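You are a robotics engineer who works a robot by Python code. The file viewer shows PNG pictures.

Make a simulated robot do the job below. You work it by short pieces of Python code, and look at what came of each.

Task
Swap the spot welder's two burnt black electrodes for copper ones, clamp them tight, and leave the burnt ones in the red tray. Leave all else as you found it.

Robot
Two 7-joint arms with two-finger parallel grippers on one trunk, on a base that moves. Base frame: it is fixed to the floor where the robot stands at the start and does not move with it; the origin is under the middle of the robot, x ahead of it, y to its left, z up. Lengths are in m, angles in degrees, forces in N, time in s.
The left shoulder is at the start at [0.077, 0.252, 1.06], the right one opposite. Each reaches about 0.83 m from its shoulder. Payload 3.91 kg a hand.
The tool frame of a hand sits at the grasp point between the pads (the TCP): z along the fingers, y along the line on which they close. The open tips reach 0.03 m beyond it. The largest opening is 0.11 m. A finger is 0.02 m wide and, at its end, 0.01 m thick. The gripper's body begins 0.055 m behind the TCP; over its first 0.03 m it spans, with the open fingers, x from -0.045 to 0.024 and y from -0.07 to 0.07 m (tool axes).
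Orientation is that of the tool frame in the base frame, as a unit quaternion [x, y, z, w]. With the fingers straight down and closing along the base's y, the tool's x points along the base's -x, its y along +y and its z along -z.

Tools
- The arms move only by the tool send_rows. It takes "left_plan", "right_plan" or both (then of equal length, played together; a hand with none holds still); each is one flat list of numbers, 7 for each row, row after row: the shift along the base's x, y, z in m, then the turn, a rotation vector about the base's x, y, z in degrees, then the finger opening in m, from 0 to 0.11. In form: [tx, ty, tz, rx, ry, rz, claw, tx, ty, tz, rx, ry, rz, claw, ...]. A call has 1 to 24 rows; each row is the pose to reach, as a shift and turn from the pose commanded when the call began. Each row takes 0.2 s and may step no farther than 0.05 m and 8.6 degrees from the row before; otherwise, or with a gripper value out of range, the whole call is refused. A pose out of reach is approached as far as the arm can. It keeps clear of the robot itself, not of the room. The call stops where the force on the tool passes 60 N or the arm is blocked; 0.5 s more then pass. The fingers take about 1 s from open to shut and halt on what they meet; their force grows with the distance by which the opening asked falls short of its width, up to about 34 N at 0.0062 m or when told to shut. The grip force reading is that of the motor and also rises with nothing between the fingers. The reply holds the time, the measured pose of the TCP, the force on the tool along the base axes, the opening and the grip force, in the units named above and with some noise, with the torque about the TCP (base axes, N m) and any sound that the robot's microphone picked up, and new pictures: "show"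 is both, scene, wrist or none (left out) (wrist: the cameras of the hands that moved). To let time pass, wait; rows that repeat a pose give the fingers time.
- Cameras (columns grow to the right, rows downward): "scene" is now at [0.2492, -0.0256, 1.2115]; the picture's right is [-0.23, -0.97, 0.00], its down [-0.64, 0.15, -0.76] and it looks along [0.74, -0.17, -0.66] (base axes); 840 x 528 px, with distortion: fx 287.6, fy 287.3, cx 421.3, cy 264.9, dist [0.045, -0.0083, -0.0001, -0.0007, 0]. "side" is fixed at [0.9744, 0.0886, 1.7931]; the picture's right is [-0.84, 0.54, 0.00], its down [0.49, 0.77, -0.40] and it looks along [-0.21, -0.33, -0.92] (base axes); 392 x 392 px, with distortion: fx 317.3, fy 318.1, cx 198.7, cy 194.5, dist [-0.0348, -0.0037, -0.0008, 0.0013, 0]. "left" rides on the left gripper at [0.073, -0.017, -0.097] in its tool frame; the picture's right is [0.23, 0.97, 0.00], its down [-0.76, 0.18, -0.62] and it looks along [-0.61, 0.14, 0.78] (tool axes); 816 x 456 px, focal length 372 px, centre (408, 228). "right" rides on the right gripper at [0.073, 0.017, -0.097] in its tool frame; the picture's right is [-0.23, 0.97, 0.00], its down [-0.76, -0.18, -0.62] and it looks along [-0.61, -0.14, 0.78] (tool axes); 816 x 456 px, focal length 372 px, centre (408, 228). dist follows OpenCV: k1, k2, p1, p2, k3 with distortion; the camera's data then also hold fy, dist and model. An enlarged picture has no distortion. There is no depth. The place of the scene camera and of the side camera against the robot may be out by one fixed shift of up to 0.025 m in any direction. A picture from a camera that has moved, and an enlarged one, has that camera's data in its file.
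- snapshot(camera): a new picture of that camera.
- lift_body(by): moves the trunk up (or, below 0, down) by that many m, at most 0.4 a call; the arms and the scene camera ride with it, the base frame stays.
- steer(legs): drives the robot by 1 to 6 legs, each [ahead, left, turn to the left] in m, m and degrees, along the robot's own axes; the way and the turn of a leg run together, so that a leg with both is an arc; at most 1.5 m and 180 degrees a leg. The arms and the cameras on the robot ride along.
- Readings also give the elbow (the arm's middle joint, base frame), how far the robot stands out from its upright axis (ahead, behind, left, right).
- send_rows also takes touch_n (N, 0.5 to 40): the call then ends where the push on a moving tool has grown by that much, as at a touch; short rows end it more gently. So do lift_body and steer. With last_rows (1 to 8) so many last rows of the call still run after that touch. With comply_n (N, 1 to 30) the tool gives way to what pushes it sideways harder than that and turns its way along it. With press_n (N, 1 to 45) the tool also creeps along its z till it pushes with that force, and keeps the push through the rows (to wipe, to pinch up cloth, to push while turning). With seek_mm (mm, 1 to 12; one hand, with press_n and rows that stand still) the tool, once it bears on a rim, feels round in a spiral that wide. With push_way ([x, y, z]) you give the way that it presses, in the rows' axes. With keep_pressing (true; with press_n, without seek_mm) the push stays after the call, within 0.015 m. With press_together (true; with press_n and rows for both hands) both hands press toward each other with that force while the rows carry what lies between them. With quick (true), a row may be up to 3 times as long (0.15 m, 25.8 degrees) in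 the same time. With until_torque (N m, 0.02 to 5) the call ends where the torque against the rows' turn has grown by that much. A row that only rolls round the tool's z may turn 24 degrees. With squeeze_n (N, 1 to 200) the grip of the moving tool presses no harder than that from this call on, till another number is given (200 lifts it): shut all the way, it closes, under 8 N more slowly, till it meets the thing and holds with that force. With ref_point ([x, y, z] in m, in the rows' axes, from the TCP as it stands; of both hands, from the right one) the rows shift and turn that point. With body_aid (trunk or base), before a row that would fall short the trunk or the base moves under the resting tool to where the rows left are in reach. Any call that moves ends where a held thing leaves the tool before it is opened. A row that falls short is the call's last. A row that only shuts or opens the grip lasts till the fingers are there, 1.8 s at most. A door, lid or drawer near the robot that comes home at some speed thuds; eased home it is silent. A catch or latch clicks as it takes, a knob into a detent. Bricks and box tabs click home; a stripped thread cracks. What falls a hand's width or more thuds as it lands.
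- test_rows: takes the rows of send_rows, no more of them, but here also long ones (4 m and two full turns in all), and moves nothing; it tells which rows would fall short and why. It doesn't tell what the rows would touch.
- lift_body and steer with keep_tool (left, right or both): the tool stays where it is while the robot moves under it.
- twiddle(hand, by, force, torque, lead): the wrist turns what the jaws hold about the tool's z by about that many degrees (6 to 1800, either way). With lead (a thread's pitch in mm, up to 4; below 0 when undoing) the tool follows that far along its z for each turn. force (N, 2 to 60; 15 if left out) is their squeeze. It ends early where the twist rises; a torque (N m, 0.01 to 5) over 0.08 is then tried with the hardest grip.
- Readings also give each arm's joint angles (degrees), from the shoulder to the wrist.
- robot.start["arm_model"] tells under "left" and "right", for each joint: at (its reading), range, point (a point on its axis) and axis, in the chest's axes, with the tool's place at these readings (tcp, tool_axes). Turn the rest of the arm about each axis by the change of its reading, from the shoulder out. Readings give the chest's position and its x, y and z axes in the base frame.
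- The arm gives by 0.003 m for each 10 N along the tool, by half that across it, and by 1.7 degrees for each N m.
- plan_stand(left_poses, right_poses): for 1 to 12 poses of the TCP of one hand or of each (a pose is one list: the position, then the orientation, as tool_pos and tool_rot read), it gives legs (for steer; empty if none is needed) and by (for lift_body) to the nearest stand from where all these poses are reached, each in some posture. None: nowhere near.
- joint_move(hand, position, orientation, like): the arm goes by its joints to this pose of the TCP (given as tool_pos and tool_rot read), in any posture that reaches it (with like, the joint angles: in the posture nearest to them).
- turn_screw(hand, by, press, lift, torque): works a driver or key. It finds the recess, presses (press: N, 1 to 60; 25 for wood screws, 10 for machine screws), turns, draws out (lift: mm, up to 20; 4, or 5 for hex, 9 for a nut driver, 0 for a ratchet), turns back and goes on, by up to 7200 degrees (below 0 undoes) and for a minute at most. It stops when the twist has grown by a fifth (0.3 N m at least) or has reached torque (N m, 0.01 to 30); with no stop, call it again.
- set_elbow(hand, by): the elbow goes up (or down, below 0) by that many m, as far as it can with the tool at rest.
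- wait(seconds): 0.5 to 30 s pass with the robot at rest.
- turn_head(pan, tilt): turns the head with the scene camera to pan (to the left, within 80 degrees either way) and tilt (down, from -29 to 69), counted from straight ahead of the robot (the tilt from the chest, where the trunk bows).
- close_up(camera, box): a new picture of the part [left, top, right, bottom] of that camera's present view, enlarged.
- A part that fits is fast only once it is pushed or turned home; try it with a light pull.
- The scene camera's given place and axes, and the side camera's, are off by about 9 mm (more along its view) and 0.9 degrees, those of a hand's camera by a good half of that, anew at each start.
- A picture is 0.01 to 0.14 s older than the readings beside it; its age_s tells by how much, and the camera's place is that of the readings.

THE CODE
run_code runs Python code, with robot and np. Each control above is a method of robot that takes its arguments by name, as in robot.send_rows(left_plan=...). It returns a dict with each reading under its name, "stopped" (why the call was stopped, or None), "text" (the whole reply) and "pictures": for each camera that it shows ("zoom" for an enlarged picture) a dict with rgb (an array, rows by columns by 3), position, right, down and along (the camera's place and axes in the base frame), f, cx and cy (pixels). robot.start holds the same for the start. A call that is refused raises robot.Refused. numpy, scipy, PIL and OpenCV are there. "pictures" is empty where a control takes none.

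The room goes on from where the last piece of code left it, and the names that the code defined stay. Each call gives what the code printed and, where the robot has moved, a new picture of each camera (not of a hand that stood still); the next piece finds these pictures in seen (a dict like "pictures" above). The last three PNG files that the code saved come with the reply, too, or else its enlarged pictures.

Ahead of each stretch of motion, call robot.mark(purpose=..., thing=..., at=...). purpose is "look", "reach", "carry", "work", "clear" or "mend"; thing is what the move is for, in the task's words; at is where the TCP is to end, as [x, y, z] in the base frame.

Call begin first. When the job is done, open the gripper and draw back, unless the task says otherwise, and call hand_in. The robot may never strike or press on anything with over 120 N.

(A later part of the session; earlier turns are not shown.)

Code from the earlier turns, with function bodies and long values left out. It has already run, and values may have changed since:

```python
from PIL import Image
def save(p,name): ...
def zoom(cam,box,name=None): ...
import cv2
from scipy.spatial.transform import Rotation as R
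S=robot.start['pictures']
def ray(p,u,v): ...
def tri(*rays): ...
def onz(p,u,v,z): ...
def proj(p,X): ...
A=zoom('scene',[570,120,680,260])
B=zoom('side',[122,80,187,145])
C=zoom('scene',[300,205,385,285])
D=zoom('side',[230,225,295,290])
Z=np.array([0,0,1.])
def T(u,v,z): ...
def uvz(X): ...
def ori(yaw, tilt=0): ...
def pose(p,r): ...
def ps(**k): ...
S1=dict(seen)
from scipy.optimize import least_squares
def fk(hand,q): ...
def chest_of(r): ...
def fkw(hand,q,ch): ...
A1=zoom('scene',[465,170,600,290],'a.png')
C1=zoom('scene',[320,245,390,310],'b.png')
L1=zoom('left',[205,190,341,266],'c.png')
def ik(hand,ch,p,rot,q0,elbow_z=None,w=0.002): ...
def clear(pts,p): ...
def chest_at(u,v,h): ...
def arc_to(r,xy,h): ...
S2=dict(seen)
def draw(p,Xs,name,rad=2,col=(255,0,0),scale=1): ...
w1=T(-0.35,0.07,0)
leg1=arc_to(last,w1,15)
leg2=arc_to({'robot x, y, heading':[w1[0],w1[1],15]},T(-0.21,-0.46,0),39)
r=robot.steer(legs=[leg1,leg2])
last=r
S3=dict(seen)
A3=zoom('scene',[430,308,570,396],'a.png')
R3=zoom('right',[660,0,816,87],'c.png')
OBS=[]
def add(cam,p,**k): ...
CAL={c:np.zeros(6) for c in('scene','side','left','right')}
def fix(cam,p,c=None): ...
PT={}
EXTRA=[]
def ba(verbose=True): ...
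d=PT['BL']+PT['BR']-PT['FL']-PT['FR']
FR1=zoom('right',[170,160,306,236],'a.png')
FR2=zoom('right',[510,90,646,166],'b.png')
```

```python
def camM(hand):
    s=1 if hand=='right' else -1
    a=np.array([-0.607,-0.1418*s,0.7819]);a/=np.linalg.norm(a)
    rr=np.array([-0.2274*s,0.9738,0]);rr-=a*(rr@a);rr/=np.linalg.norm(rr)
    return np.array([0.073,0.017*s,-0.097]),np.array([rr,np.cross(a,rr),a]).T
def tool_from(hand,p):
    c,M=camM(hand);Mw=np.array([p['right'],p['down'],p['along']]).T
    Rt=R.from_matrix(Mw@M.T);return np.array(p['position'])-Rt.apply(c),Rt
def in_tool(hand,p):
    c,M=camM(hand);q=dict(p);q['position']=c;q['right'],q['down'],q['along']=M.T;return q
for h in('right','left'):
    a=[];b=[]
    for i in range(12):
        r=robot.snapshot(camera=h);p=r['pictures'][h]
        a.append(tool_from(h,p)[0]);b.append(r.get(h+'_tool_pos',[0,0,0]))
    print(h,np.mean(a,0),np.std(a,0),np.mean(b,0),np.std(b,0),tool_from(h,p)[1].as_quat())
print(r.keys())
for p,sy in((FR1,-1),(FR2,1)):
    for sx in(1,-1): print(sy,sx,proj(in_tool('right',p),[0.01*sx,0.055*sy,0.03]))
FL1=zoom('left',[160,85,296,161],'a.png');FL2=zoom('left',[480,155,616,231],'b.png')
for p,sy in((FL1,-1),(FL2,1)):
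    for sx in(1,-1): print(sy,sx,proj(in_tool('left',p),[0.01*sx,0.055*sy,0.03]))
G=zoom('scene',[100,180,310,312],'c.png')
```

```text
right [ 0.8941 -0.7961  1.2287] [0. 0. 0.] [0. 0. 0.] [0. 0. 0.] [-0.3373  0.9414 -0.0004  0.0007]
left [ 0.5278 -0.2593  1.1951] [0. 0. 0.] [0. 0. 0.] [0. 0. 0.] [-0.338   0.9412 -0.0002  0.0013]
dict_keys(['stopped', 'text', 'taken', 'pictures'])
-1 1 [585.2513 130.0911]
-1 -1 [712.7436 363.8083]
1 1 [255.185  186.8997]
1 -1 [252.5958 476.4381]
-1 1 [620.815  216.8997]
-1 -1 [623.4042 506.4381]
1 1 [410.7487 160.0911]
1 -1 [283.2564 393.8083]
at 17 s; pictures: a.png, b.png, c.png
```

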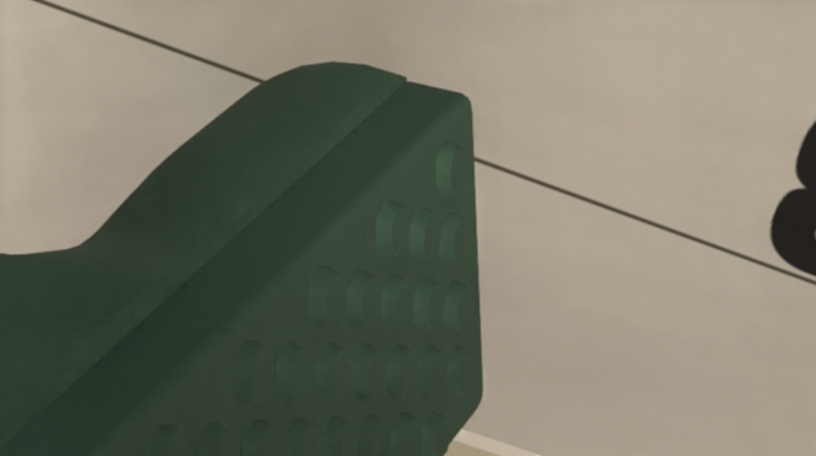

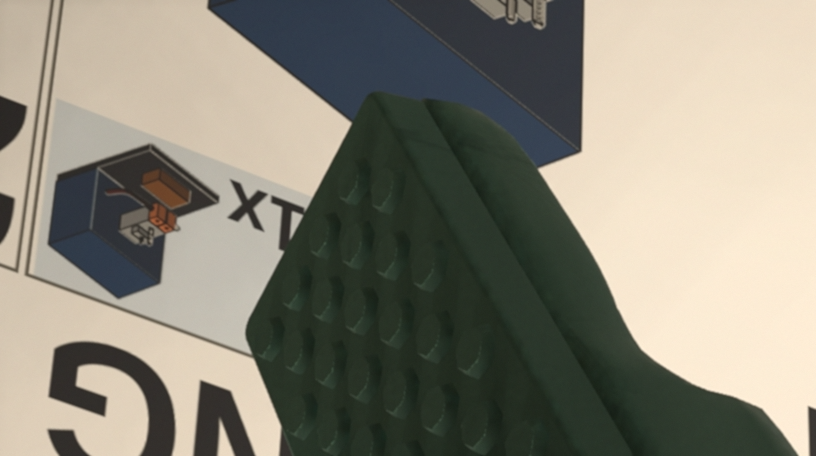

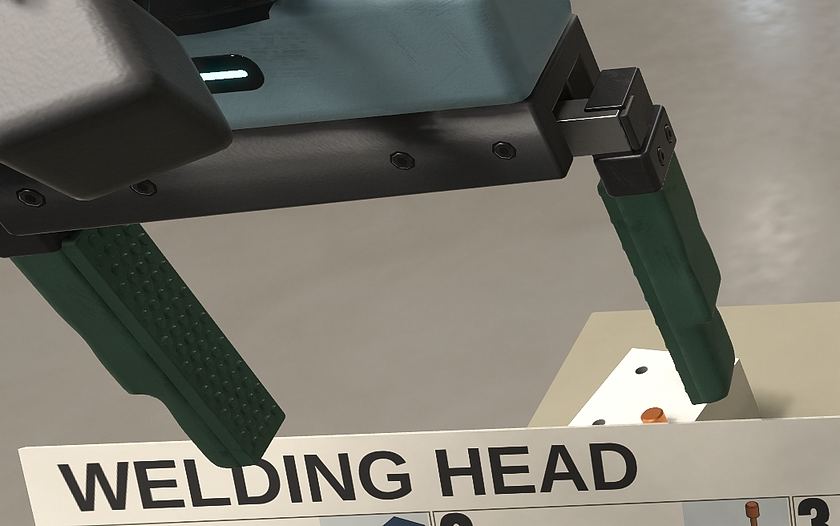

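```python
PADS=[('right',FR1,1,-1,(469,94)),('right',FR1,-1,-1,(607,334)),('right',FR2,1,1,(232,121)),('right',FR2,-1,1,(230,422)),
('left',FL1,1,-1,(471,95)),('left',FL1,-1,-1,(483,400)),('left',FL2,1,1,(371,89)),('left',FL2,-1,1,(244,333))]
GP=np.array([0,0,0,0.01,0.055,0.03]);TL3=tool_from('left',S3['left']);GS3=G
WPADS=[(GS3,TL3,-1,1,(287,416)),(GS3,TL3,1,1,(260,464))]
def fix(cam,p,c=None,g=None):
    c=CAL[cam] if c is None else c;g=GP if g is None else g
    M=np.array([p['right'],p['down'],p['along']]).T
    M2=M@cv2.Rodrigues(np.array(c[3:],float))[0]
    q=dict(p);q['position']=np.array(p['position'])+M@c[:3]+(g[:3] if cam in('scene','side') else 0);q['right'],q['down'],q['along']=M2.T
    return q
def ba(verbose=True,only=None):
    global GP
    names=sorted({o[2] for o in OBS});names=[n for n in names if sum(o[2]==n for o in OBS)>1];cams=list(CAL)
    x0=np.concatenate([CAL[c] for c in cams]+[GP]+[PT[n] if n in PT else tri(*[ray(fix(o[0],o[1]),*o[3]) for o in OBS if o[2]==n])[0] for n in names])
    sig={'scene':(0.007,0.01),'side':(0.009,0.01),'left':(0.004,0.006),'right':(0.004,0.006)}
    ob=[o for o in OBS if o[2] in names]
    def f(x):
        cal={c:x[6*i:6*i+6] for i,c in enumerate(cams)};g=x[24:30];pt={n:x[30+3*i:33+3*i] for i,n in enumerate(names)}
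        e=[];cache={}
        for cam,p,n,uv in ob:
            if id(p) not in cache:cache[id(p)]=fix(cam,p,cal[cam],g)
            dist=np.linalg.norm(pt[n]-p['position']);s=np.hypot(1.0,0.00025*p['f']/dist)
            e.append((proj(cache[id(p)],pt[n])-uv)/s)
        for h,p,sx,sy,uv in PADS:e.append((proj(fix(h,in_tool(h,p),cal[h],g),g[3:]*[sx,sy,1])-uv)/3)
        for p,tl,sx,sy,uv in WPADS:e.append((proj(fix('scene',p,cal['scene'],g),tl[0]+tl[1].apply(g[3:]*[sx,sy,1]))-uv)/2)
        for c in cams:e+= [cal[c][:3]/sig[c][0],cal[c][3:]/sig[c][1]]
        e+=[g[:3]/0.014,(g[3:]-[0.01,0.055,0.03])/[0.001,0.0005,0.001]]
        for gg in EXTRA:e.append(np.atleast_1d(gg(cal,pt)))
        return np.concatenate(e)
    s=least_squares(f,x0,x_scale=0.01,loss='soft_l1',f_scale=2,max_nfev=30)
    cov=np.linalg.inv(s.jac.T@s.jac);sg=np.sqrt(np.diag(cov));GP=s.x[24:30]
    for i,c in enumerate(cams):
        CAL[c]=s.x[6*i:6*i+6]
        if verbose:print(c,CAL[c],sg[6*i:6*i+3])
    print('G',GP,sg[24:30])
    for i,n in enumerate(names):
        PT[n]=s.x[30+3*i:33+3*i]
        if verbose and(only is None or n in only):print(n,PT[n],'uvz',uvz(PT[n]),'+-',sg[30+3*i:33+3*i])
    res=f(s.x)[:2*len(ob)].reshape(-1,2)
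    print('rms',np.sqrt((res**2).mean()),'worst',[(ob[i][0],ob[i][2],np.round(res[i],1)) for i in np.argsort(-np.abs(res).max(1))[:4]],'pads',np.round(f(s.x)[2*len(ob):2*len(ob)+20],1))
ba()
ch=chest_of(last);knob=PT['knob']
for nm,p,y,t,ez in[('above',knob+0.10*Z,31.4,0,1.22),('knob',knob+0.02*Z,31.4,0,1.2),('knob',knob+0.02*Z,31.4,0,1.15),('el',T(0.17,-0.62,0.98),121.4,0,1.2),('tray',T(0.53,-0.80,0.89),31.4,40,1.15),('table',T(0.2,-0.8,0.86),31.4,0,1.15)]:
    for q0 in([80,55,-75,110,95,-95,80],[80,55,-75,110,-85,95,-100]):
        q,e,er,pts=ik('right',ch,p,ori(y,t),q0,ez);print(nm,np.round(q),round(e,4),round(er,1),'elb',uvz(pts[3]))
```

```text
scene [-0.0024  0.0026  0.0005  0.0053 -0.0059 -0.0103] [0.0017 0.0043 0.0037]
side [ 0.001   0.0006  0.0024 -0.0098 -0.001   0.007 ] [0.0055 0.0053 0.005 ]
left [ 0.0046  0.0064  0.0077  0.0137  0.0061 -0.0059] [0.0006 0.0007 0.0013]
right [ 0.0037  0.0013  0.007  -0.0048  0.0043  0.003 ] [0.0004 0.0008 0.0013]
G [-0.0041 -0.002  -0.0175  0.0096  0.0553  0.0296] [0.0015 0.0015 0.0056 0.0001 0.0005 0.001 ]
BL [ 0.7659 -0.5074  0.968 ] uvz [ 0.2495 -0.5926  0.968 ] +- [0.0007 0.001  0.0018]
BR [ 0.7887 -0.5444  0.9676] uvz [ 0.2496 -0.6361  0.9676] +- [0.0007 0.001  0.0018]
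FL [ 0.6929 -0.5522  0.9672] uvz [ 0.1639 -0.5926  0.9672] +- [0.0007 0.001  0.0018]
FR [ 0.7156 -0.5893  0.9675] uvz [ 0.1639 -0.6361  0.9675] +- [0.0008 0.001  0.0018]
btr [ 0.687  -0.3798  1.0839] uvz [ 0.249  -0.4426  1.0839] +- [0.0011 0.0009 0.0018]
e1 [ 0.7009 -0.0004  0.8973] uvz [ 0.459  -0.1264  0.8973] +- [0.0014 0.0012 0.0016]
e2 [0.7483 0.0163 0.8969] uvz [ 0.5081 -0.1369  0.8969] +- [0.0015 0.0012 0.0016]
h1 [0.6872 0.0375 0.8837] uvz [ 0.4671 -0.0869  0.8837] +- [0.0014 0.0012 0.0016]
h2 [0.7344 0.054  0.8836] uvz [ 0.516  -0.0974  0.8836] +- [0.0016 0.0012 0.0016]
k1 [0.6629 0.0476 0.8834] uvz [ 0.4517 -0.0656  0.8834] +- [0.0014 0.0012 0.0016]
k2 [0.747  0.0774 0.8835] uvz [ 0.539  -0.0841  0.8835] +- [0.0016 0.0012 0.0016]
k3 [0.7728 0.0063 0.883 ] uvz [ 0.5238 -0.1582  0.883 ] +- [0.0015 0.0012 0.0016]
k4 [ 0.6879 -0.0238  0.8835] uvz [ 0.4358 -0.1395  0.8835] +- [0.0013 0.0012 0.0016]
knob [ 0.7435 -0.5468  0.9898] uvz [ 0.2099 -0.6145  0.9898] +- [0.0007 0.001  0.0018]
pin [ 0.7691 -0.531   0.9736] uvz [ 0.2399 -0.6144  0.9736] +- [0.0007 0.001  0.0018]
tcf [0.8026 0.2179 0.8178] uvz [0.6598 0.0066 0.8178] +- [0.0032 0.0021 0.0031]
rms 0.5472692008146478 worst [('side', 'BR', array([-0.8, -2.5])), ('scene', 'FL', array([ 0.1, -1.6])), ('side', 'FL', array([0.5, 1.4])), ('scene', 'BR', array([-1.4,  0.4]))] pads [-0.1  0.3  0.1 -0.2 -0.1  0.2  0.1 -0.4  0.1  0.2 -0.2  1.   0.1 -0.4
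  0.  -0.5  0.5 -0.1 -0.4  0.5]
above [  90.   49.  -73.  118.   89. -101.   76.] 0.0 0.0 elb [ 0.1066 -0.8992  1.22  ]
above [  90.   49.  -73.  118.  -91.  101. -104.] 0.0 0.0 elb [ 0.1067 -0.8991  1.22  ]
knob [ 87.  50. -83. 118.  81. -91.  75.] 0.0 0.0 elb [ 0.1005 -0.9032  1.1998]
knob [  87.   50.  -83.  118.  -99.   91. -105.] 0.0 0.0 elb [ 0.1006 -0.9031  1.1997]
knob [  73.   48.  -66.  118.   75. -101.   73.] 0.0 0.0 elb [ 0.092  -0.8955  1.1506]
knob [  73.   48.  -66.  118. -105.  101. -107.] 0.0 0.0 elb [ 0.092  -0.8954  1.1506]
el [ 87.  53. -90. 125.  77. -86. -10.] 0.0 0.0 elb [ 0.0896 -0.9165  1.1997]
el [ 132.   32. -147.  129.  -96.   45. -172.] 0.0177 4.4 elb [ 0.1204 -0.8255  1.3822]
tray [ 79.  38. -91.  44.  70. -31.  28.] 0.0 0.0 elb [ 0.1244 -0.8435  1.1495]
tray [  79.   38.  -91.   44. -110.   31. -152.] 0.0 0.0 elb [ 0.1244 -0.8434  1.1495]
table [ 49.  70. -65. 108.  67. -73.  46.] 0.0 0.0 elb [-0.0225 -0.9883  1.1516]
table [  49.   70.  -65.  108. -113.   73. -134.] 0.0 0.0 elb [-0.0224 -0.9883  1.1516]
at 17 s; pictures: none, as the robot has not moved
```

```python
qa=np.array(last['right_joint angles']);qb=np.array([85,49,-68,118,86,-104,76.])
qb=ik('right',ch,knob+0.10*Z,ori(31.4),qb,1.21)[0]
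for s in np.linspace(0,1,9):
    p,Rm,pts=fkw('right',qa+(qb-qa)*s,ch);print(round(s,2),uvz(p),Rm[:,2],uvz(pts[3]))
print(qb)
# knob and plate dimensions
def zon(p,u,v,X):  # height where the ray passes the vertical through X
    o,d=ray(p,u,v);t=((X-o)[:2]@d[:2])/(d[:2]@d[:2]);return o+t*d
a3=fix('scene',A3)
for uv in[(366,150),(485,160),(420,101),(435,198)]:print(np.linalg.norm(onz(a3,*uv,knob[2])-knob))
e=onz(a3,435,198,knob[2]);print('disc bottom',zon(a3,424,227,e),e)
a=fix('scene',A);print('plate bottom',zon(a,463,197,PT['FL']),zon(a3,375,359,PT['FL']))
print('holder FL top',uvz(tri(ray(a,455,224),ray(a3,364,397))[0]))
print('anvil',uvz(tri(ray(a,424,355),ray(fix('scene',A1),541,400))[0]))
```

```text
0.0 [ 0.2095 -0.9065  1.2288] [ 0.0001 -0.0005 -1.    ] [-0.0843 -0.9956  1.3876]
0.12 [ 0.1932 -0.9215  1.1891] [-0.0574  0.0511 -0.997 ] [-0.0985 -1.0156  1.3429]
0.25 [ 0.1867 -0.9123  1.1475] [-0.1194  0.0991 -0.9879] [-0.0978 -1.0256  1.2957]
0.38 [ 0.189  -0.8822  1.1111] [-0.1763  0.1318 -0.9754] [-0.0825 -1.0254  1.2513]
0.5 [ 0.1969 -0.8362  1.0852] [-0.2174  0.1412 -0.9658] [-0.0544 -1.0153  1.2149]
0.62 [ 0.206  -0.7803  1.0719] [-0.2307  0.1252 -0.9649] [-0.0167 -0.9962  1.1906]
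0.75 [ 0.2122 -0.7211  1.0704] [-0.2041  0.0889 -0.9749] [ 0.026  -0.969   1.1812]
0.88 [ 0.2135 -0.6642  1.0776] [-0.1283  0.043  -0.9908] [ 0.0689 -0.9354  1.1878]
1.0 [ 0.2099 -0.6145  1.0898] [ 0.  0. -1.] [ 0.1069 -0.897   1.2099]
[  87.7062   48.77    -69.7884  118.1553   87.9705 -103.3562   75.8015]
0.01675300630319895
0.01681257810006213
0.01649015887917121
0.016848640593032056
disc bottom [ 0.7283 -0.5535  0.9756] [ 0.7283 -0.5539  0.9898]
plate bottom [ 0.6925 -0.5525  0.9574] [ 0.6929 -0.5525  0.9591]
holder FL top [ 0.161  -0.5917  0.9438]
anvil [ 0.1355 -0.5394  0.8944]
at 17 s; pictures: none, as the robot has not moved
```

```python
YW=31.4
robot.mark(purpose='reach',thing='clamp knob',at=list(map(float,knob+0.018*Z)))
r=robot.joint_move(hand='right',position=list(map(float,knob+0.085*Z)),orientation=list(map(float,ori(YW).as_quat())),like=list(map(float,qb)));print(r['text']);last=r
R4f=robot.snapshot(camera='right')['pictures']['right']
print(proj(fix('right',R4f),knob),tool_from('right',R4f)[0])
```

```text
clock: 21.0
left_tool_pos: [0.5293, -0.2601, 1.1952]
left_tool_rot: [-0.338, 0.941, 0.0, 0.0]
left_contact_force: [-0.1, -0.3, -1.1]
left_ft_torque: [-0.02, -0.01, 0.01]
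left_gripper_width: 0.11
left_grip_force: 0.2
left_joint angles: [98.2, 31.4, -63.8, 106.3, -84.2, 114.6, -104.2]
left_elbow: [0.2881, -0.1182, 1.2574]
right_tool_pos: [0.7447, -0.547, 1.0757]
right_tool_rot: [-0.27, 0.963, 0.001, -0.001]
right_contact_force: [0.3, -0.6, -0.6]
right_ft_torque: [0.0, -0.02, -0.02]
right_gripper_width: 0.1098
right_grip_force: 0.0
right_joint angles: [84.7, 48.7, -68.7, 118.2, 85.7, -103.1, 75.2]
right_elbow: [0.8005, -0.8423, 1.1965]
trunk travel left (down, up): [-0.503, 0.012]
robot x, y, heading: [0.3001, -0.6282, 39.4]
stands out: [0.454, 0.28, 0.475, 0.556]
chest position: [0.2968, -0.6324, 1.2532]
chest axes: [[0.7602, 0.6262, -0.173], [-0.6358, 0.7718, 0.0001], [0.1336, 0.1099, 0.9849]]
head pan, tilt: [-13.1, 41.0]
stops so far: 1
[399.9609 114.2031] [ 0.7426 -0.548   1.0748]
at 21 s; pictures: scene, right, side
```

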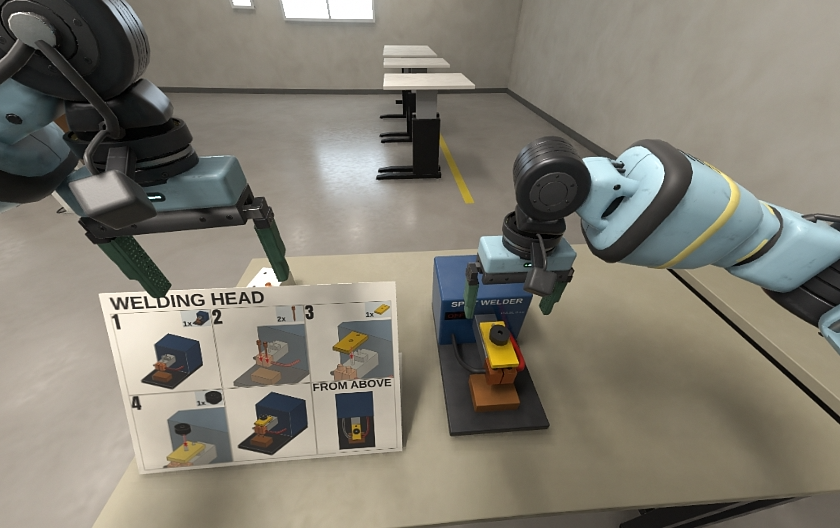

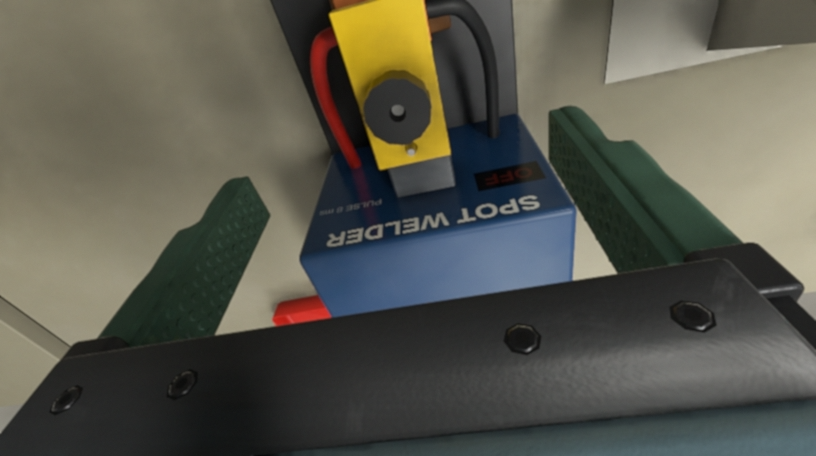

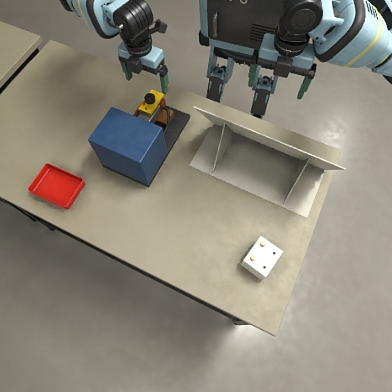

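```python
R4=zoom('right',[240,0,562,180],'a.png')
print(tool_from('right',R4)[0],tool_from('right',seen['right'])[0])
A4=zoom('scene',[445,275,585,363],'b.png')
B4=zoom('side',[112,45,182,115],'c.png')
for n in('knob','pin','FL','FR','BL','BR'):print(n,proj(fix('right',R4),PT[n]),proj(fix('scene',A4),PT[n]))
tl=tool_from('right',R4)
for sx in(1,-1):
    for sy in(1,-1):print(sx,sy,proj(fix('scene',A4),tl[0]+tl[1].apply(GP[3:]*[sx,sy,1])))
```

```text
[ 0.7426 -0.548   1.0748] [ 0.7426 -0.548   1.0748]
knob [405.3355 289.3308] [332.6008 342.7942]
pin [438.3508 386.8399] [294.7599 293.5466]
FL [462.563  -28.4939] [286.9393 537.4479]
FR [233.2164  34.752 ] [443.0391 526.0746]
BL [537.7286 392.3462] [214.4013 284.0713]
BR [359.1407 429.7058] [351.4802 276.235 ]
1 1 [174.9695 260.8527]
1 -1 [592.0154 236.8724]
-1 1 [159.4929 203.5336]
-1 -1 [563.6629 181.1591]
at 21 s; pictures: a.png, b.png, c.png
```

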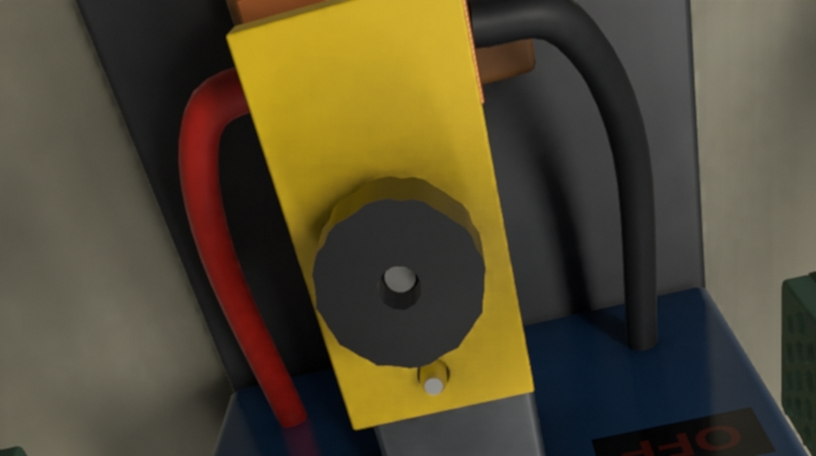

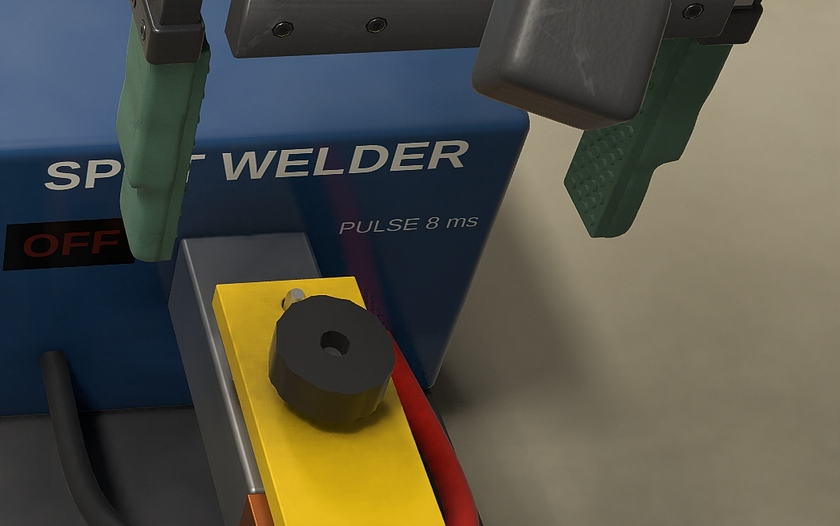

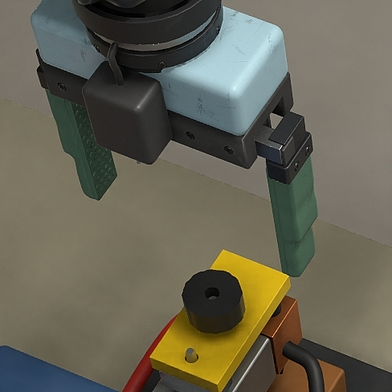

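```python
add('right',R4,knob=(399,288),pin=(433,385),FR=(227,36),BL=(534,390),BR=(354,429))
add('scene',A4,knob=(334,343),pin=(297,294),BL=(215,284),BR=(354,277))
TR4=tl;WPADS+=[(A4,TR4,1,-1,(592,238)),(A4,TR4,-1,-1,(563,182))]
ba(only=['knob','pin','FL','FR','BL','BR','e1','e2'])
def snap(c): return robot.snapshot(camera=c)['pictures'][c]
def tool(h): return tool_from(h,snap(h))
GRIP={'left':0.11,'right':0.11}
def rows(h,wps,step=0.03,astep=7.5,start=None):
    # wps: list of (pos, rot or None, opening or None[, step])
    p0,r0=start or tool(h);out=[];pp,rp,gp=p0,r0,GRIP[h]
    for w in wps:
        p=pp if w[0] is None else np.array(w[0],float);rr=rp if w[1] is None else w[1];g=gp if w[2] is None else w[2]
        st=w[3] if len(w)>3 else step;dv=(rr*rp.inv()).as_rotvec()
        n=max(1,int(np.ceil(np.linalg.norm(p-pp)/st-1e-6)),int(np.ceil(np.degrees(np.linalg.norm(dv))/astep)))
        for i in range(1,n+1):
            s=i/n;ri=R.from_rotvec(dv*s)*rp
            out.append(list(pp+(p-pp)*s-p0)+list(np.degrees((ri*r0.inv()).as_rotvec()))+[gp+(g-gp)*s])
        pp,rp,gp=p,rr,g
    return out
def rep(h,r):
    p,rt=tool(h)
    print(h,'stopped:',r['stopped'],'| pos',p,'uvz',uvz(p),'z-axis',rt.apply([0,0,1]),'yaw',round(np.degrees(np.arctan2(*(-rt.apply([1,0,0]))[1::-1])),1),'| F',r[h+'_contact_force'],'T',r[h+'_ft_torque'],'w',r[h+'_gripper_width'],'g',r[h+'_grip_force'],'\n  q',r[h+'_joint angles'],'elbow',uvz(r[h+'_elbow']),'chest z',r['chest position'][2])
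    std=('clock','left_','right_','trunk','robot x','stands','chest','head','stops so')
    for l in r['text'].split('\n'):
        if not l.startswith(std) or 'mean' in l:print('  >',l)
def send(h,rw,**k):
    global last
    r=robot.send_rows(**{h+'_plan':[float(x) for row in rw for x in row]},**k);GRIP[h]=float(rw[-1][6]);last=r;rep(h,r);return r
def go(h,wps,step=0.03,astep=7.5,**k): return send(h,rows(h,wps,step,astep),**k)
def mark(p,t,a): robot.mark(purpose=p,thing=t,at=[float(x) for x in a])
knob=PT['knob'].copy();KG=knob+(0.0296-0.0115)*Z
mark('reach','clamp knob',KG)
r=go('right',[(KG+0.02*Z,ori(YW),0.06,0.02),(KG,None,0.046,0.01)])
R5=zoom('right',[270,70,540,221],'a.png');A5=zoom('scene',[430,290,570,378],'b.png')
print(proj(fix('right',R5),knob))
```

```text
scene [-0.0018  0.0024  0.0008  0.0053 -0.0061 -0.0112] [0.0011 0.0043 0.0037]
side [ 0.0014  0.0005  0.0023 -0.0098 -0.002   0.0066] [0.0055 0.0052 0.0049]
left [ 0.005   0.007   0.0061  0.0155  0.0038 -0.006 ] [0.0004 0.0007 0.0013]
right [ 0.0041  0.0017  0.0054 -0.0039  0.0024  0.0015] [0.0003 0.0007 0.0013]
G [-0.0053 -0.0028 -0.0163  0.0098  0.0559  0.0297] [0.0012 0.0012 0.0055 0.0001 0.0005 0.001 ]
BL [ 0.7652 -0.5086  0.9691] uvz [ 0.2483 -0.5933  0.9691] +- [0.0006 0.0003 0.0013]
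BR [ 0.788  -0.5458  0.969 ] uvz [ 0.2483 -0.6369  0.969 ] +- [0.0006 0.0003 0.0014]
FL [ 0.6923 -0.5533  0.9686] uvz [ 0.1628 -0.5933  0.9686] +- [0.0006 0.0004 0.0014]
FR [ 0.7152 -0.5906  0.9688] uvz [ 0.1629 -0.6371  0.9688] +- [0.0006 0.0003 0.0014]
e1 [ 0.7    -0.0017  0.8982] uvz [ 0.4576 -0.127   0.8982] +- [0.0012 0.0009 0.0014]
e2 [0.7473 0.0151 0.8979] uvz [ 0.5067 -0.1374  0.8979] +- [0.0013 0.0009 0.0013]
knob [ 0.7429 -0.5481  0.9911] uvz [ 0.2087 -0.6153  0.9911] +- [0.0006 0.0003 0.0013]
pin [ 0.7684 -0.5324  0.9749] uvz [ 0.2386 -0.6152  0.9749] +- [0.0006 0.0003 0.0013]
rms 0.5855537690895114 worst [('side', 'BR', array([-0.8, -2.9])), ('scene', 'pin', array([1.6, 0.2])), ('scene', 'FL', array([ 0. , -1.6])), ('side', 'FL', array([0.7, 1.4]))] pads [-0.4 -0.1 -0.3 -0.6 -0.3  0.3  0.  -0.2  0.   0.3 -0.2  1.   0.1 -0.5
  0.1 -0.4  0.5 -0.3 -0.5  0.4]
right stopped: None | pos [ 0.743  -0.5474  1.0084] uvz [ 0.2091 -0.6148  1.0084] z-axis [ 0.0021  0.002  -1.    ] yaw 31.4 | F [-0.7, 0.1, 0.2] T [0.01, 0.0, -0.01] w 0.0458 g 0.1 
  q [77.7, 49.0, -72.4, 117.7, 77.3, -97.0, 73.8] elbow [ 0.0946 -0.8983  1.1705] chest z 1.2532
  > right joints allow a turn about the tool's z of: [100.0, -240.0]
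[373.5186 347.3389]
at 22 s; pictures: scene, right, side, a.png, b.png
```

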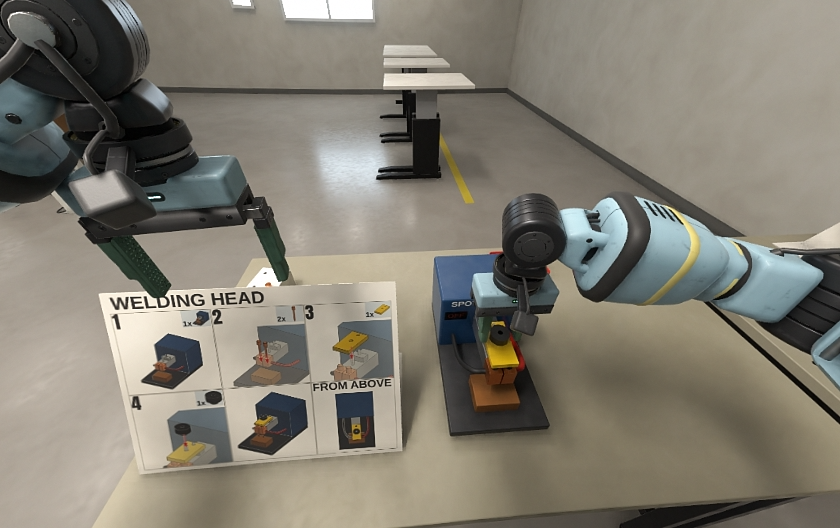

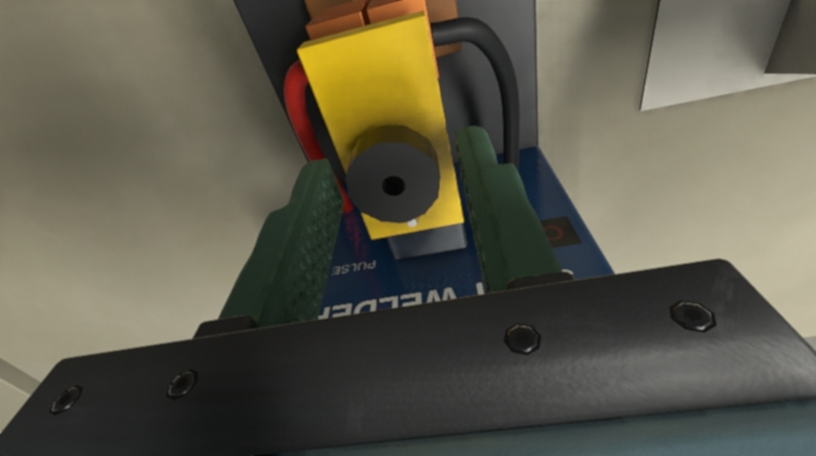

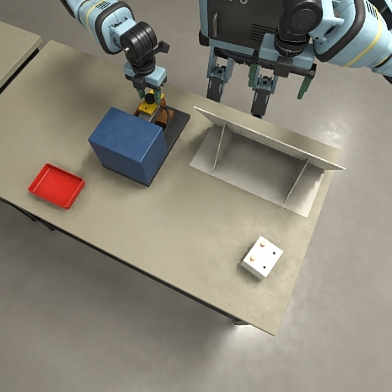

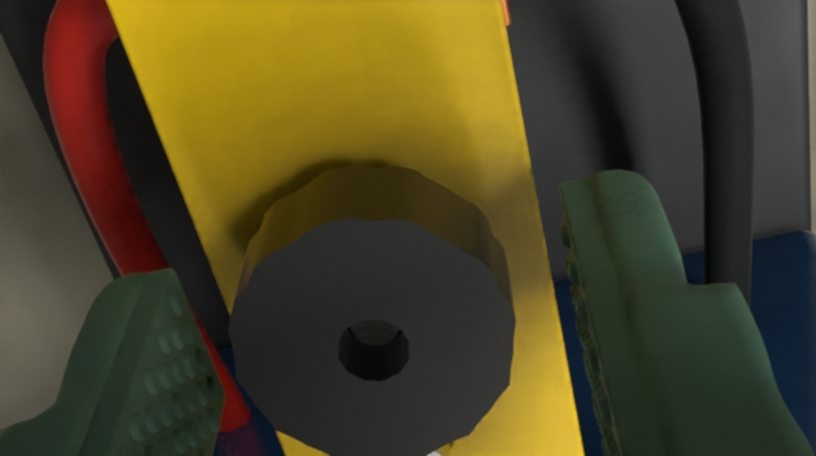

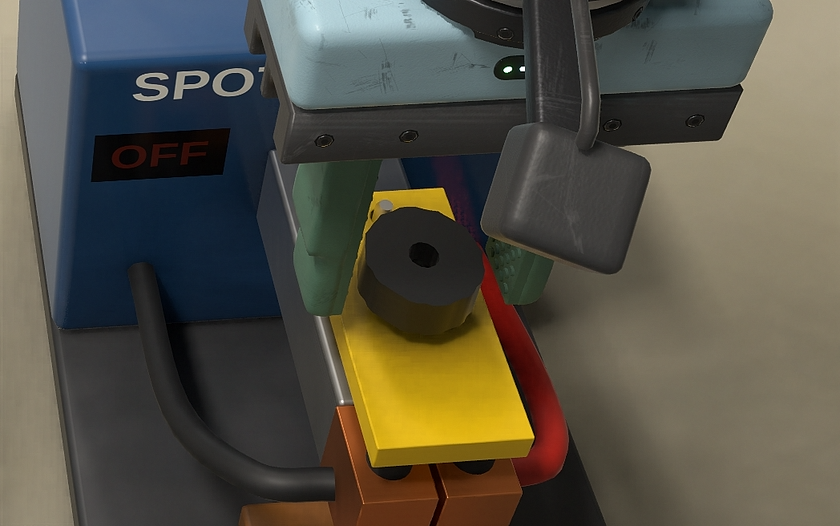

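```python
def crop(p,box,k,name,gain=1):
    im=Image.fromarray(np.clip(np.asarray(p['rgb']).astype(float)*gain,0,255).astype(np.uint8)).crop(box);im.resize((im.width*k,im.height*k),Image.BICUBIC).save(name)
crop(A,(350,160,410,200),14,'a.png',2)
a=fix('scene',A)
print(proj(a,[knob[0],knob[1],0.955]),proj(a,[knob[0],knob[1],0.945]))
print('stud top',zon(fix('right',R4),400,279,knob))
G=zoom('scene',[310,315,400,385],'b.png')
G=zoom('scene',[140,395,240,470],'c.png')
R5b=zoom('right',[240,0,562,180])
R5f=seen['right']
```

```text
[381.8102 167.1501] [374.1092 184.6325]
stud top [ 0.7429 -0.5481  0.9863]
at 22 s; pictures: a.png, b.png, c.png
```

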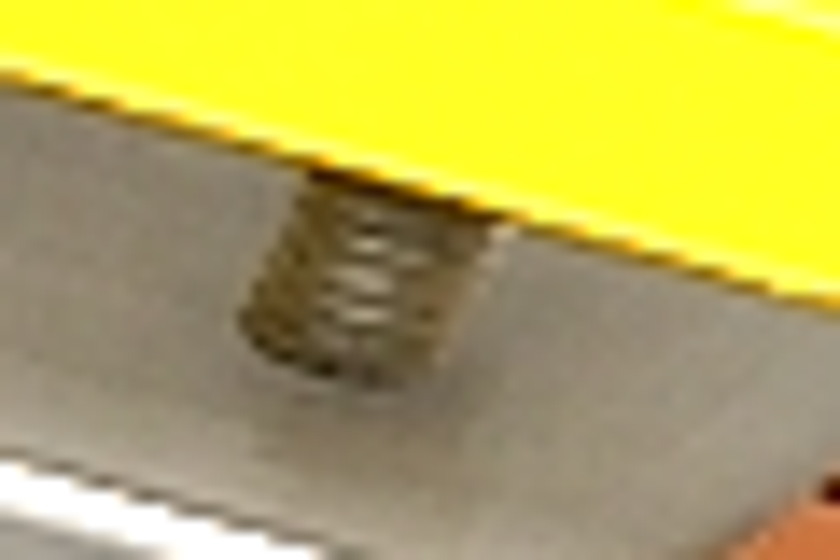

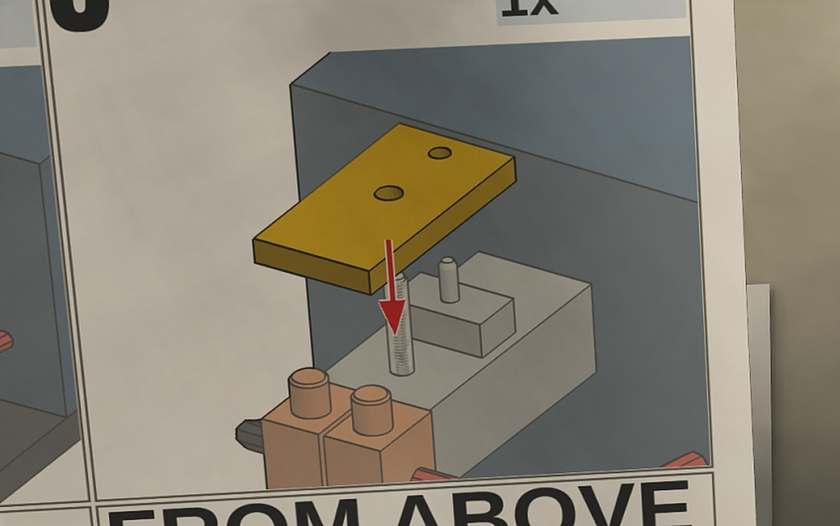

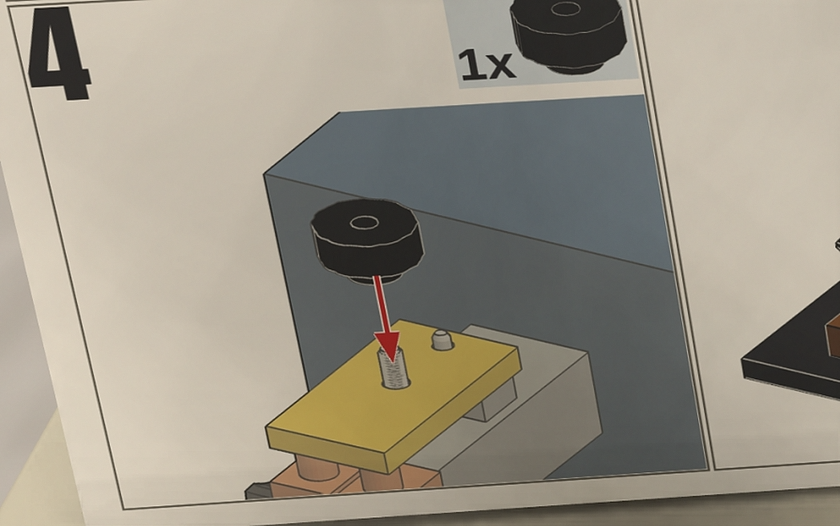

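```python
add('right',R5,knob=(373.5,349))
mark('work','clamp knob',KG+0.016*Z)
r=robot.twiddle(hand='right',by=-720,force=25,torque=1.0,lead=-1.25);last=r;print(r['text']);rep('right',r)
R6=zoom('right',[270,70,540,221],'a.png');A6=zoom('scene',[430,290,570,378],'b.png')
```

```text
clock: 49.0
left_tool_pos: [0.5292, -0.2599, 1.1952]
left_tool_rot: [-0.338, 0.941, 0.0, 0.0]
left_contact_force: [-0.2, 0.3, -0.8]
left_mean force: [0.4, 0.02, -0.01]
left_ft_torque: [0.02, -0.01, -0.05]
left_gripper_width: 0.11
left_grip_force: 0.1
left_joint angles: [98.2, 31.4, -63.8, 106.3, -84.2, 114.6, -104.2]
left_elbow: [0.2881, -0.1182, 1.2574]
right_tool_pos: [0.745, -0.5472, 1.0122]
right_tool_rot: [0.963, 0.271, 0.003, -0.005]
right_contact_force: [-0.4, 0.1, 0.1]
right_mean force: [-0.01, -0.01, -1.62]
right_ft_torque: [0.0, 0.0, 0.03]
right_gripper_width: 0.051
right_grip_force: 0.0
right_joint angles: [72.7, 48.2, -65.6, 117.9, 75.3, -100.5, -107.5]
right_elbow: [0.791, -0.8507, 1.1518]
trunk travel left (down, up): [-0.503, 0.012]
robot x, y, heading: [0.3001, -0.6282, 39.4]
stands out: [0.489, 0.28, 0.475, 0.555]
chest position: [0.2966, -0.6324, 1.2532]
chest axes: [[0.7603, 0.6263, -0.1726], [-0.6358, 0.7718, 0.0], [0.1332, 0.1097, 0.985]]
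head pan, tilt: [-13.1, 41.0]
stops so far: 1
fingers rolled: -720.0
strokes: 5
right stopped: None | pos [ 0.7444 -0.5483  1.0125] uvz [ 0.2098 -0.6163  1.0125] z-axis [ 0.0022  0.0122 -0.9999] yaw -148.7 | F [-0.4, 0.1, 0.1] T [0.0, 0.0, 0.03] w 0.051 g 0.0 
  q [72.7, 48.2, -65.6, 117.9, 75.3, -100.5, -107.5] elbow [ 0.0916 -0.8984  1.1518] chest z 1.2532
  > left_mean force: [0.4, 0.02, -0.01]
  > right_mean force: [-0.01, -0.01, -1.62]
  > fingers rolled: -720.0
  > strokes: 5
at 49 s; pictures: scene, right, side, a.png, b.png
```

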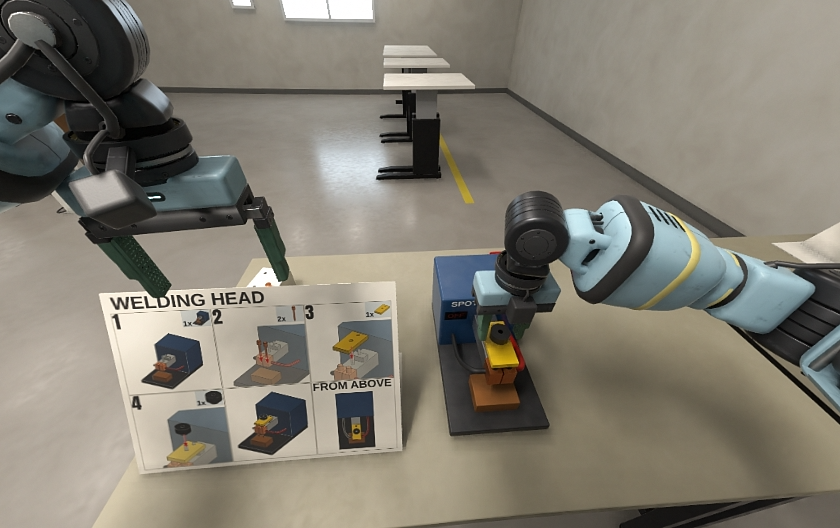

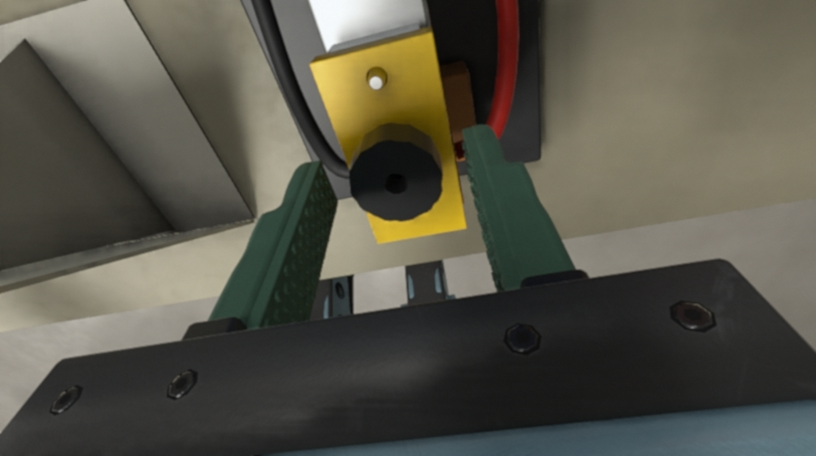

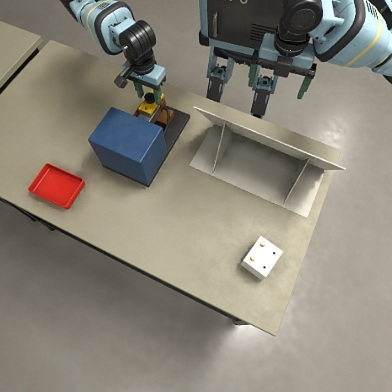

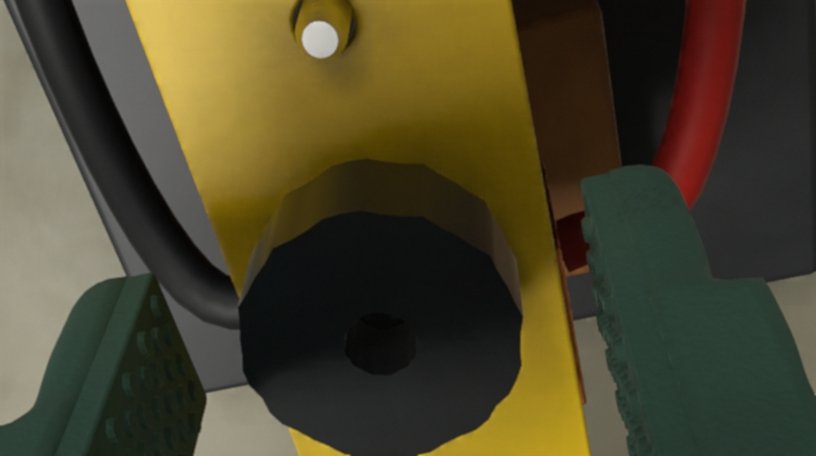

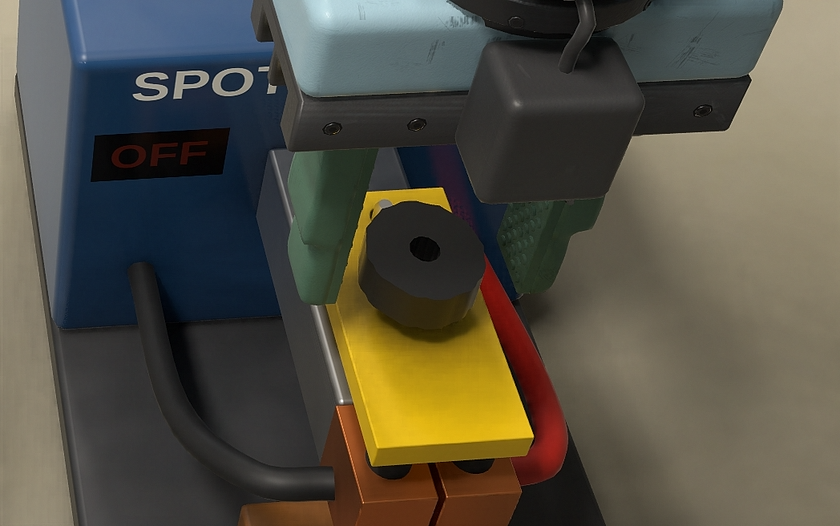

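```python
print(zon(fix('scene',A5),424,255,knob),zon(fix('scene',A6),425,249,knob),zon(fix('right',R6),380,344,knob))
R6b=zoom('right',[180,20,592,250],'a.png');save(R5b,'b.png');crop(R5f,(280,0,500,250),3,'c.png')
for n in('pin','FL','FR','BL','BR'):print(n,proj(fix('right',R6b),PT[n]),proj(fix('right',R5b),PT[n]),(proj(fix('right',R5f),PT[n])-[280,0])*3)
print(proj(fix('right',R6),PT['pin']))
```

```text
[ 0.7429 -0.5486  0.991 ] [ 0.7429 -0.5485  0.9937] [ 0.743  -0.5485  0.9916]
pin [384.8554 131.9864] [436.0322 562.2152] [396.2363 665.7801]
FL [389.0994 446.869 ] [471.8913  29.0424] [438.7033  34.3555]
FR [564.3241 416.4383] [142.8003 118.3769] [ 48.9682 140.1524]
BL [253.7149  96.2217] [567.2057 561.5424] [551.582  664.9834]
BR [494.1098  34.4697] [333.3126 604.1022] [274.5877 715.3859]
[315.3302  49.8399]
at 49 s; pictures: a.png, b.png, c.png
```

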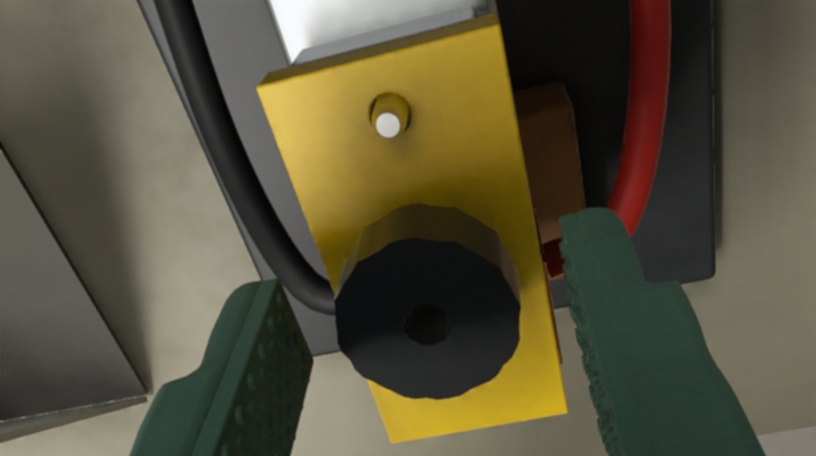

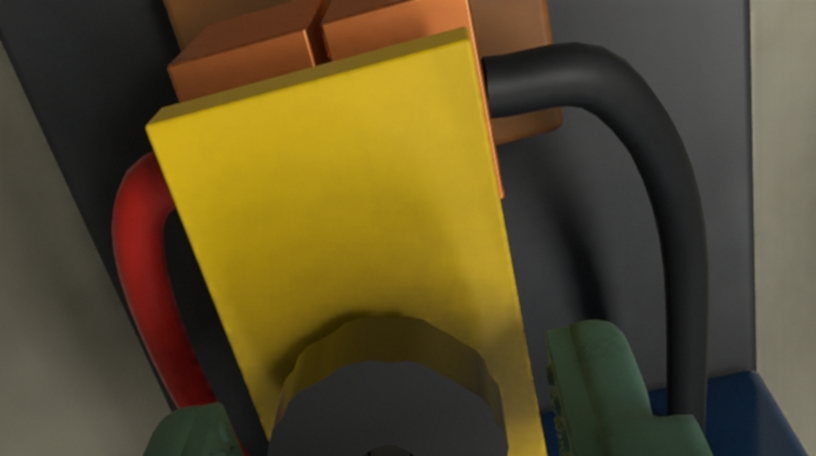

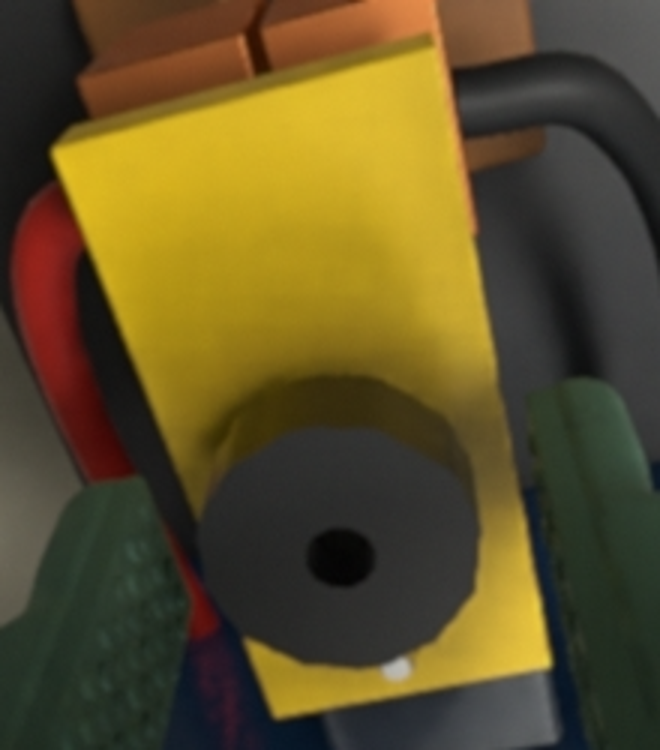

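```python
add('right',R6b,FL=(392,443),FR=(567,412),BL=(257,88),BR=(499,24));add('right',R6,pin=(320,39),knob2=(380,344));add('scene',A6,knob2=(425,249))
add('right',R5b,FL=(468,38),FR=(146,126));add('right',R5f,BL=(280+553/3-.33,665/3-.33),BR=(280+274/3-.33,719/3-.33))
EXTRA.append(lambda cal,pt:(pt['knob2']-pt['knob'])[:2]/0.0002)
ba(only=['knob','knob2','pin','FL','FR','BL','BR','e1','e2']);knob=PT['knob'].copy()
r=robot.twiddle(hand='right',by=-1800,force=20,lead=-1.25);last=r;rep('right',r)
R7=zoom('right',[270,90,540,241],'a.png');A7=zoom('scene',[430,290,570,378],'b.png')
```

```text
scene [-0.0015  0.0026  0.0005  0.0049 -0.0064 -0.0114] [0.0011 0.0043 0.0037]
side [ 0.0019  0.0008  0.0023 -0.0095 -0.0022  0.0047] [0.0054 0.0052 0.005 ]
left [ 0.0049  0.0069  0.0066  0.0154  0.0046 -0.0062] [0.0004 0.0007 0.0009]
right [ 0.0041  0.0011  0.0058 -0.0075  0.0017  0.0001] [0.0002 0.0007 0.0009]
G [-0.0044 -0.0024 -0.0165  0.0097  0.0557  0.0297] [0.0009 0.0011 0.0055 0.0001 0.0002 0.001 ]
BL [ 0.7662 -0.5086  0.9682] uvz [ 0.2491 -0.5938  0.9682] +- [0.0002 0.0002 0.0011]
BR [ 0.7891 -0.5458  0.9681] uvz [ 0.2492 -0.6375  0.9681] +- [0.0002 0.0002 0.0011]
FL [ 0.6934 -0.5535  0.9679] uvz [ 0.1637 -0.5941  0.9679] +- [0.0002 0.0002 0.0011]
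FR [ 0.7161 -0.5905  0.9681] uvz [ 0.1637 -0.6375  0.9681] +- [0.0002 0.0002 0.0011]
e1 [ 0.7001 -0.0012  0.898 ] uvz [ 0.4579 -0.1266  0.898 ] +- [0.0012 0.0008 0.0013]
e2 [0.7474 0.0155 0.8976] uvz [ 0.507  -0.1371  0.8976] +- [0.0013 0.0008 0.0013]
knob [ 0.7438 -0.5481  0.9902] uvz [ 0.2094 -0.6158  0.9902] +- [0.0001 0.0001 0.001 ]
knob2 [ 0.7438 -0.5482  0.9929] uvz [ 0.2094 -0.6159  0.9929] +- [0.0002 0.0002 0.0011]
pin [ 0.7694 -0.5324  0.974 ] uvz [ 0.2394 -0.6157  0.974 ] +- [0.0002 0.0002 0.001 ]
rms 0.6397556150128038 worst [('side', 'BR', array([-1. , -2.9])), ('scene', 'BL', array([-1.,  2.])), ('scene', 'pin', array([1.8, 0.2])), ('scene', 'FL', array([-0.1, -1.7]))] pads [ 0.5 -0.5  0.6 -1.1  0.7  0.9  0.7  0.3  0.1  0.2 -0.2  0.9  0.1 -0.4
  0.1 -0.3 -0.2 -0.3 -1.2  0.4]
right stopped: it has come off its thread and is still held | pos [ 0.7439 -0.5483  1.0193] uvz [ 0.2094 -0.616   1.0193] z-axis [-0.0088  0.015  -0.9998] yaw -108.3 | F [0.4, 0.7, -0.3] T [0.01, 0.0, 0.02] w 0.033 g 17.6 
  q [74.6, 48.7, -66.7, 117.9, 77.2, -99.9, -147.6] elbow [ 0.0952 -0.8997  1.1581] chest z 1.2533
  > fingers rolled: -760.0
  > strokes: 5
  > stopped: it has come off its thread and is still held
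at 80 s; pictures: scene, right, side, a.png, b.png
```

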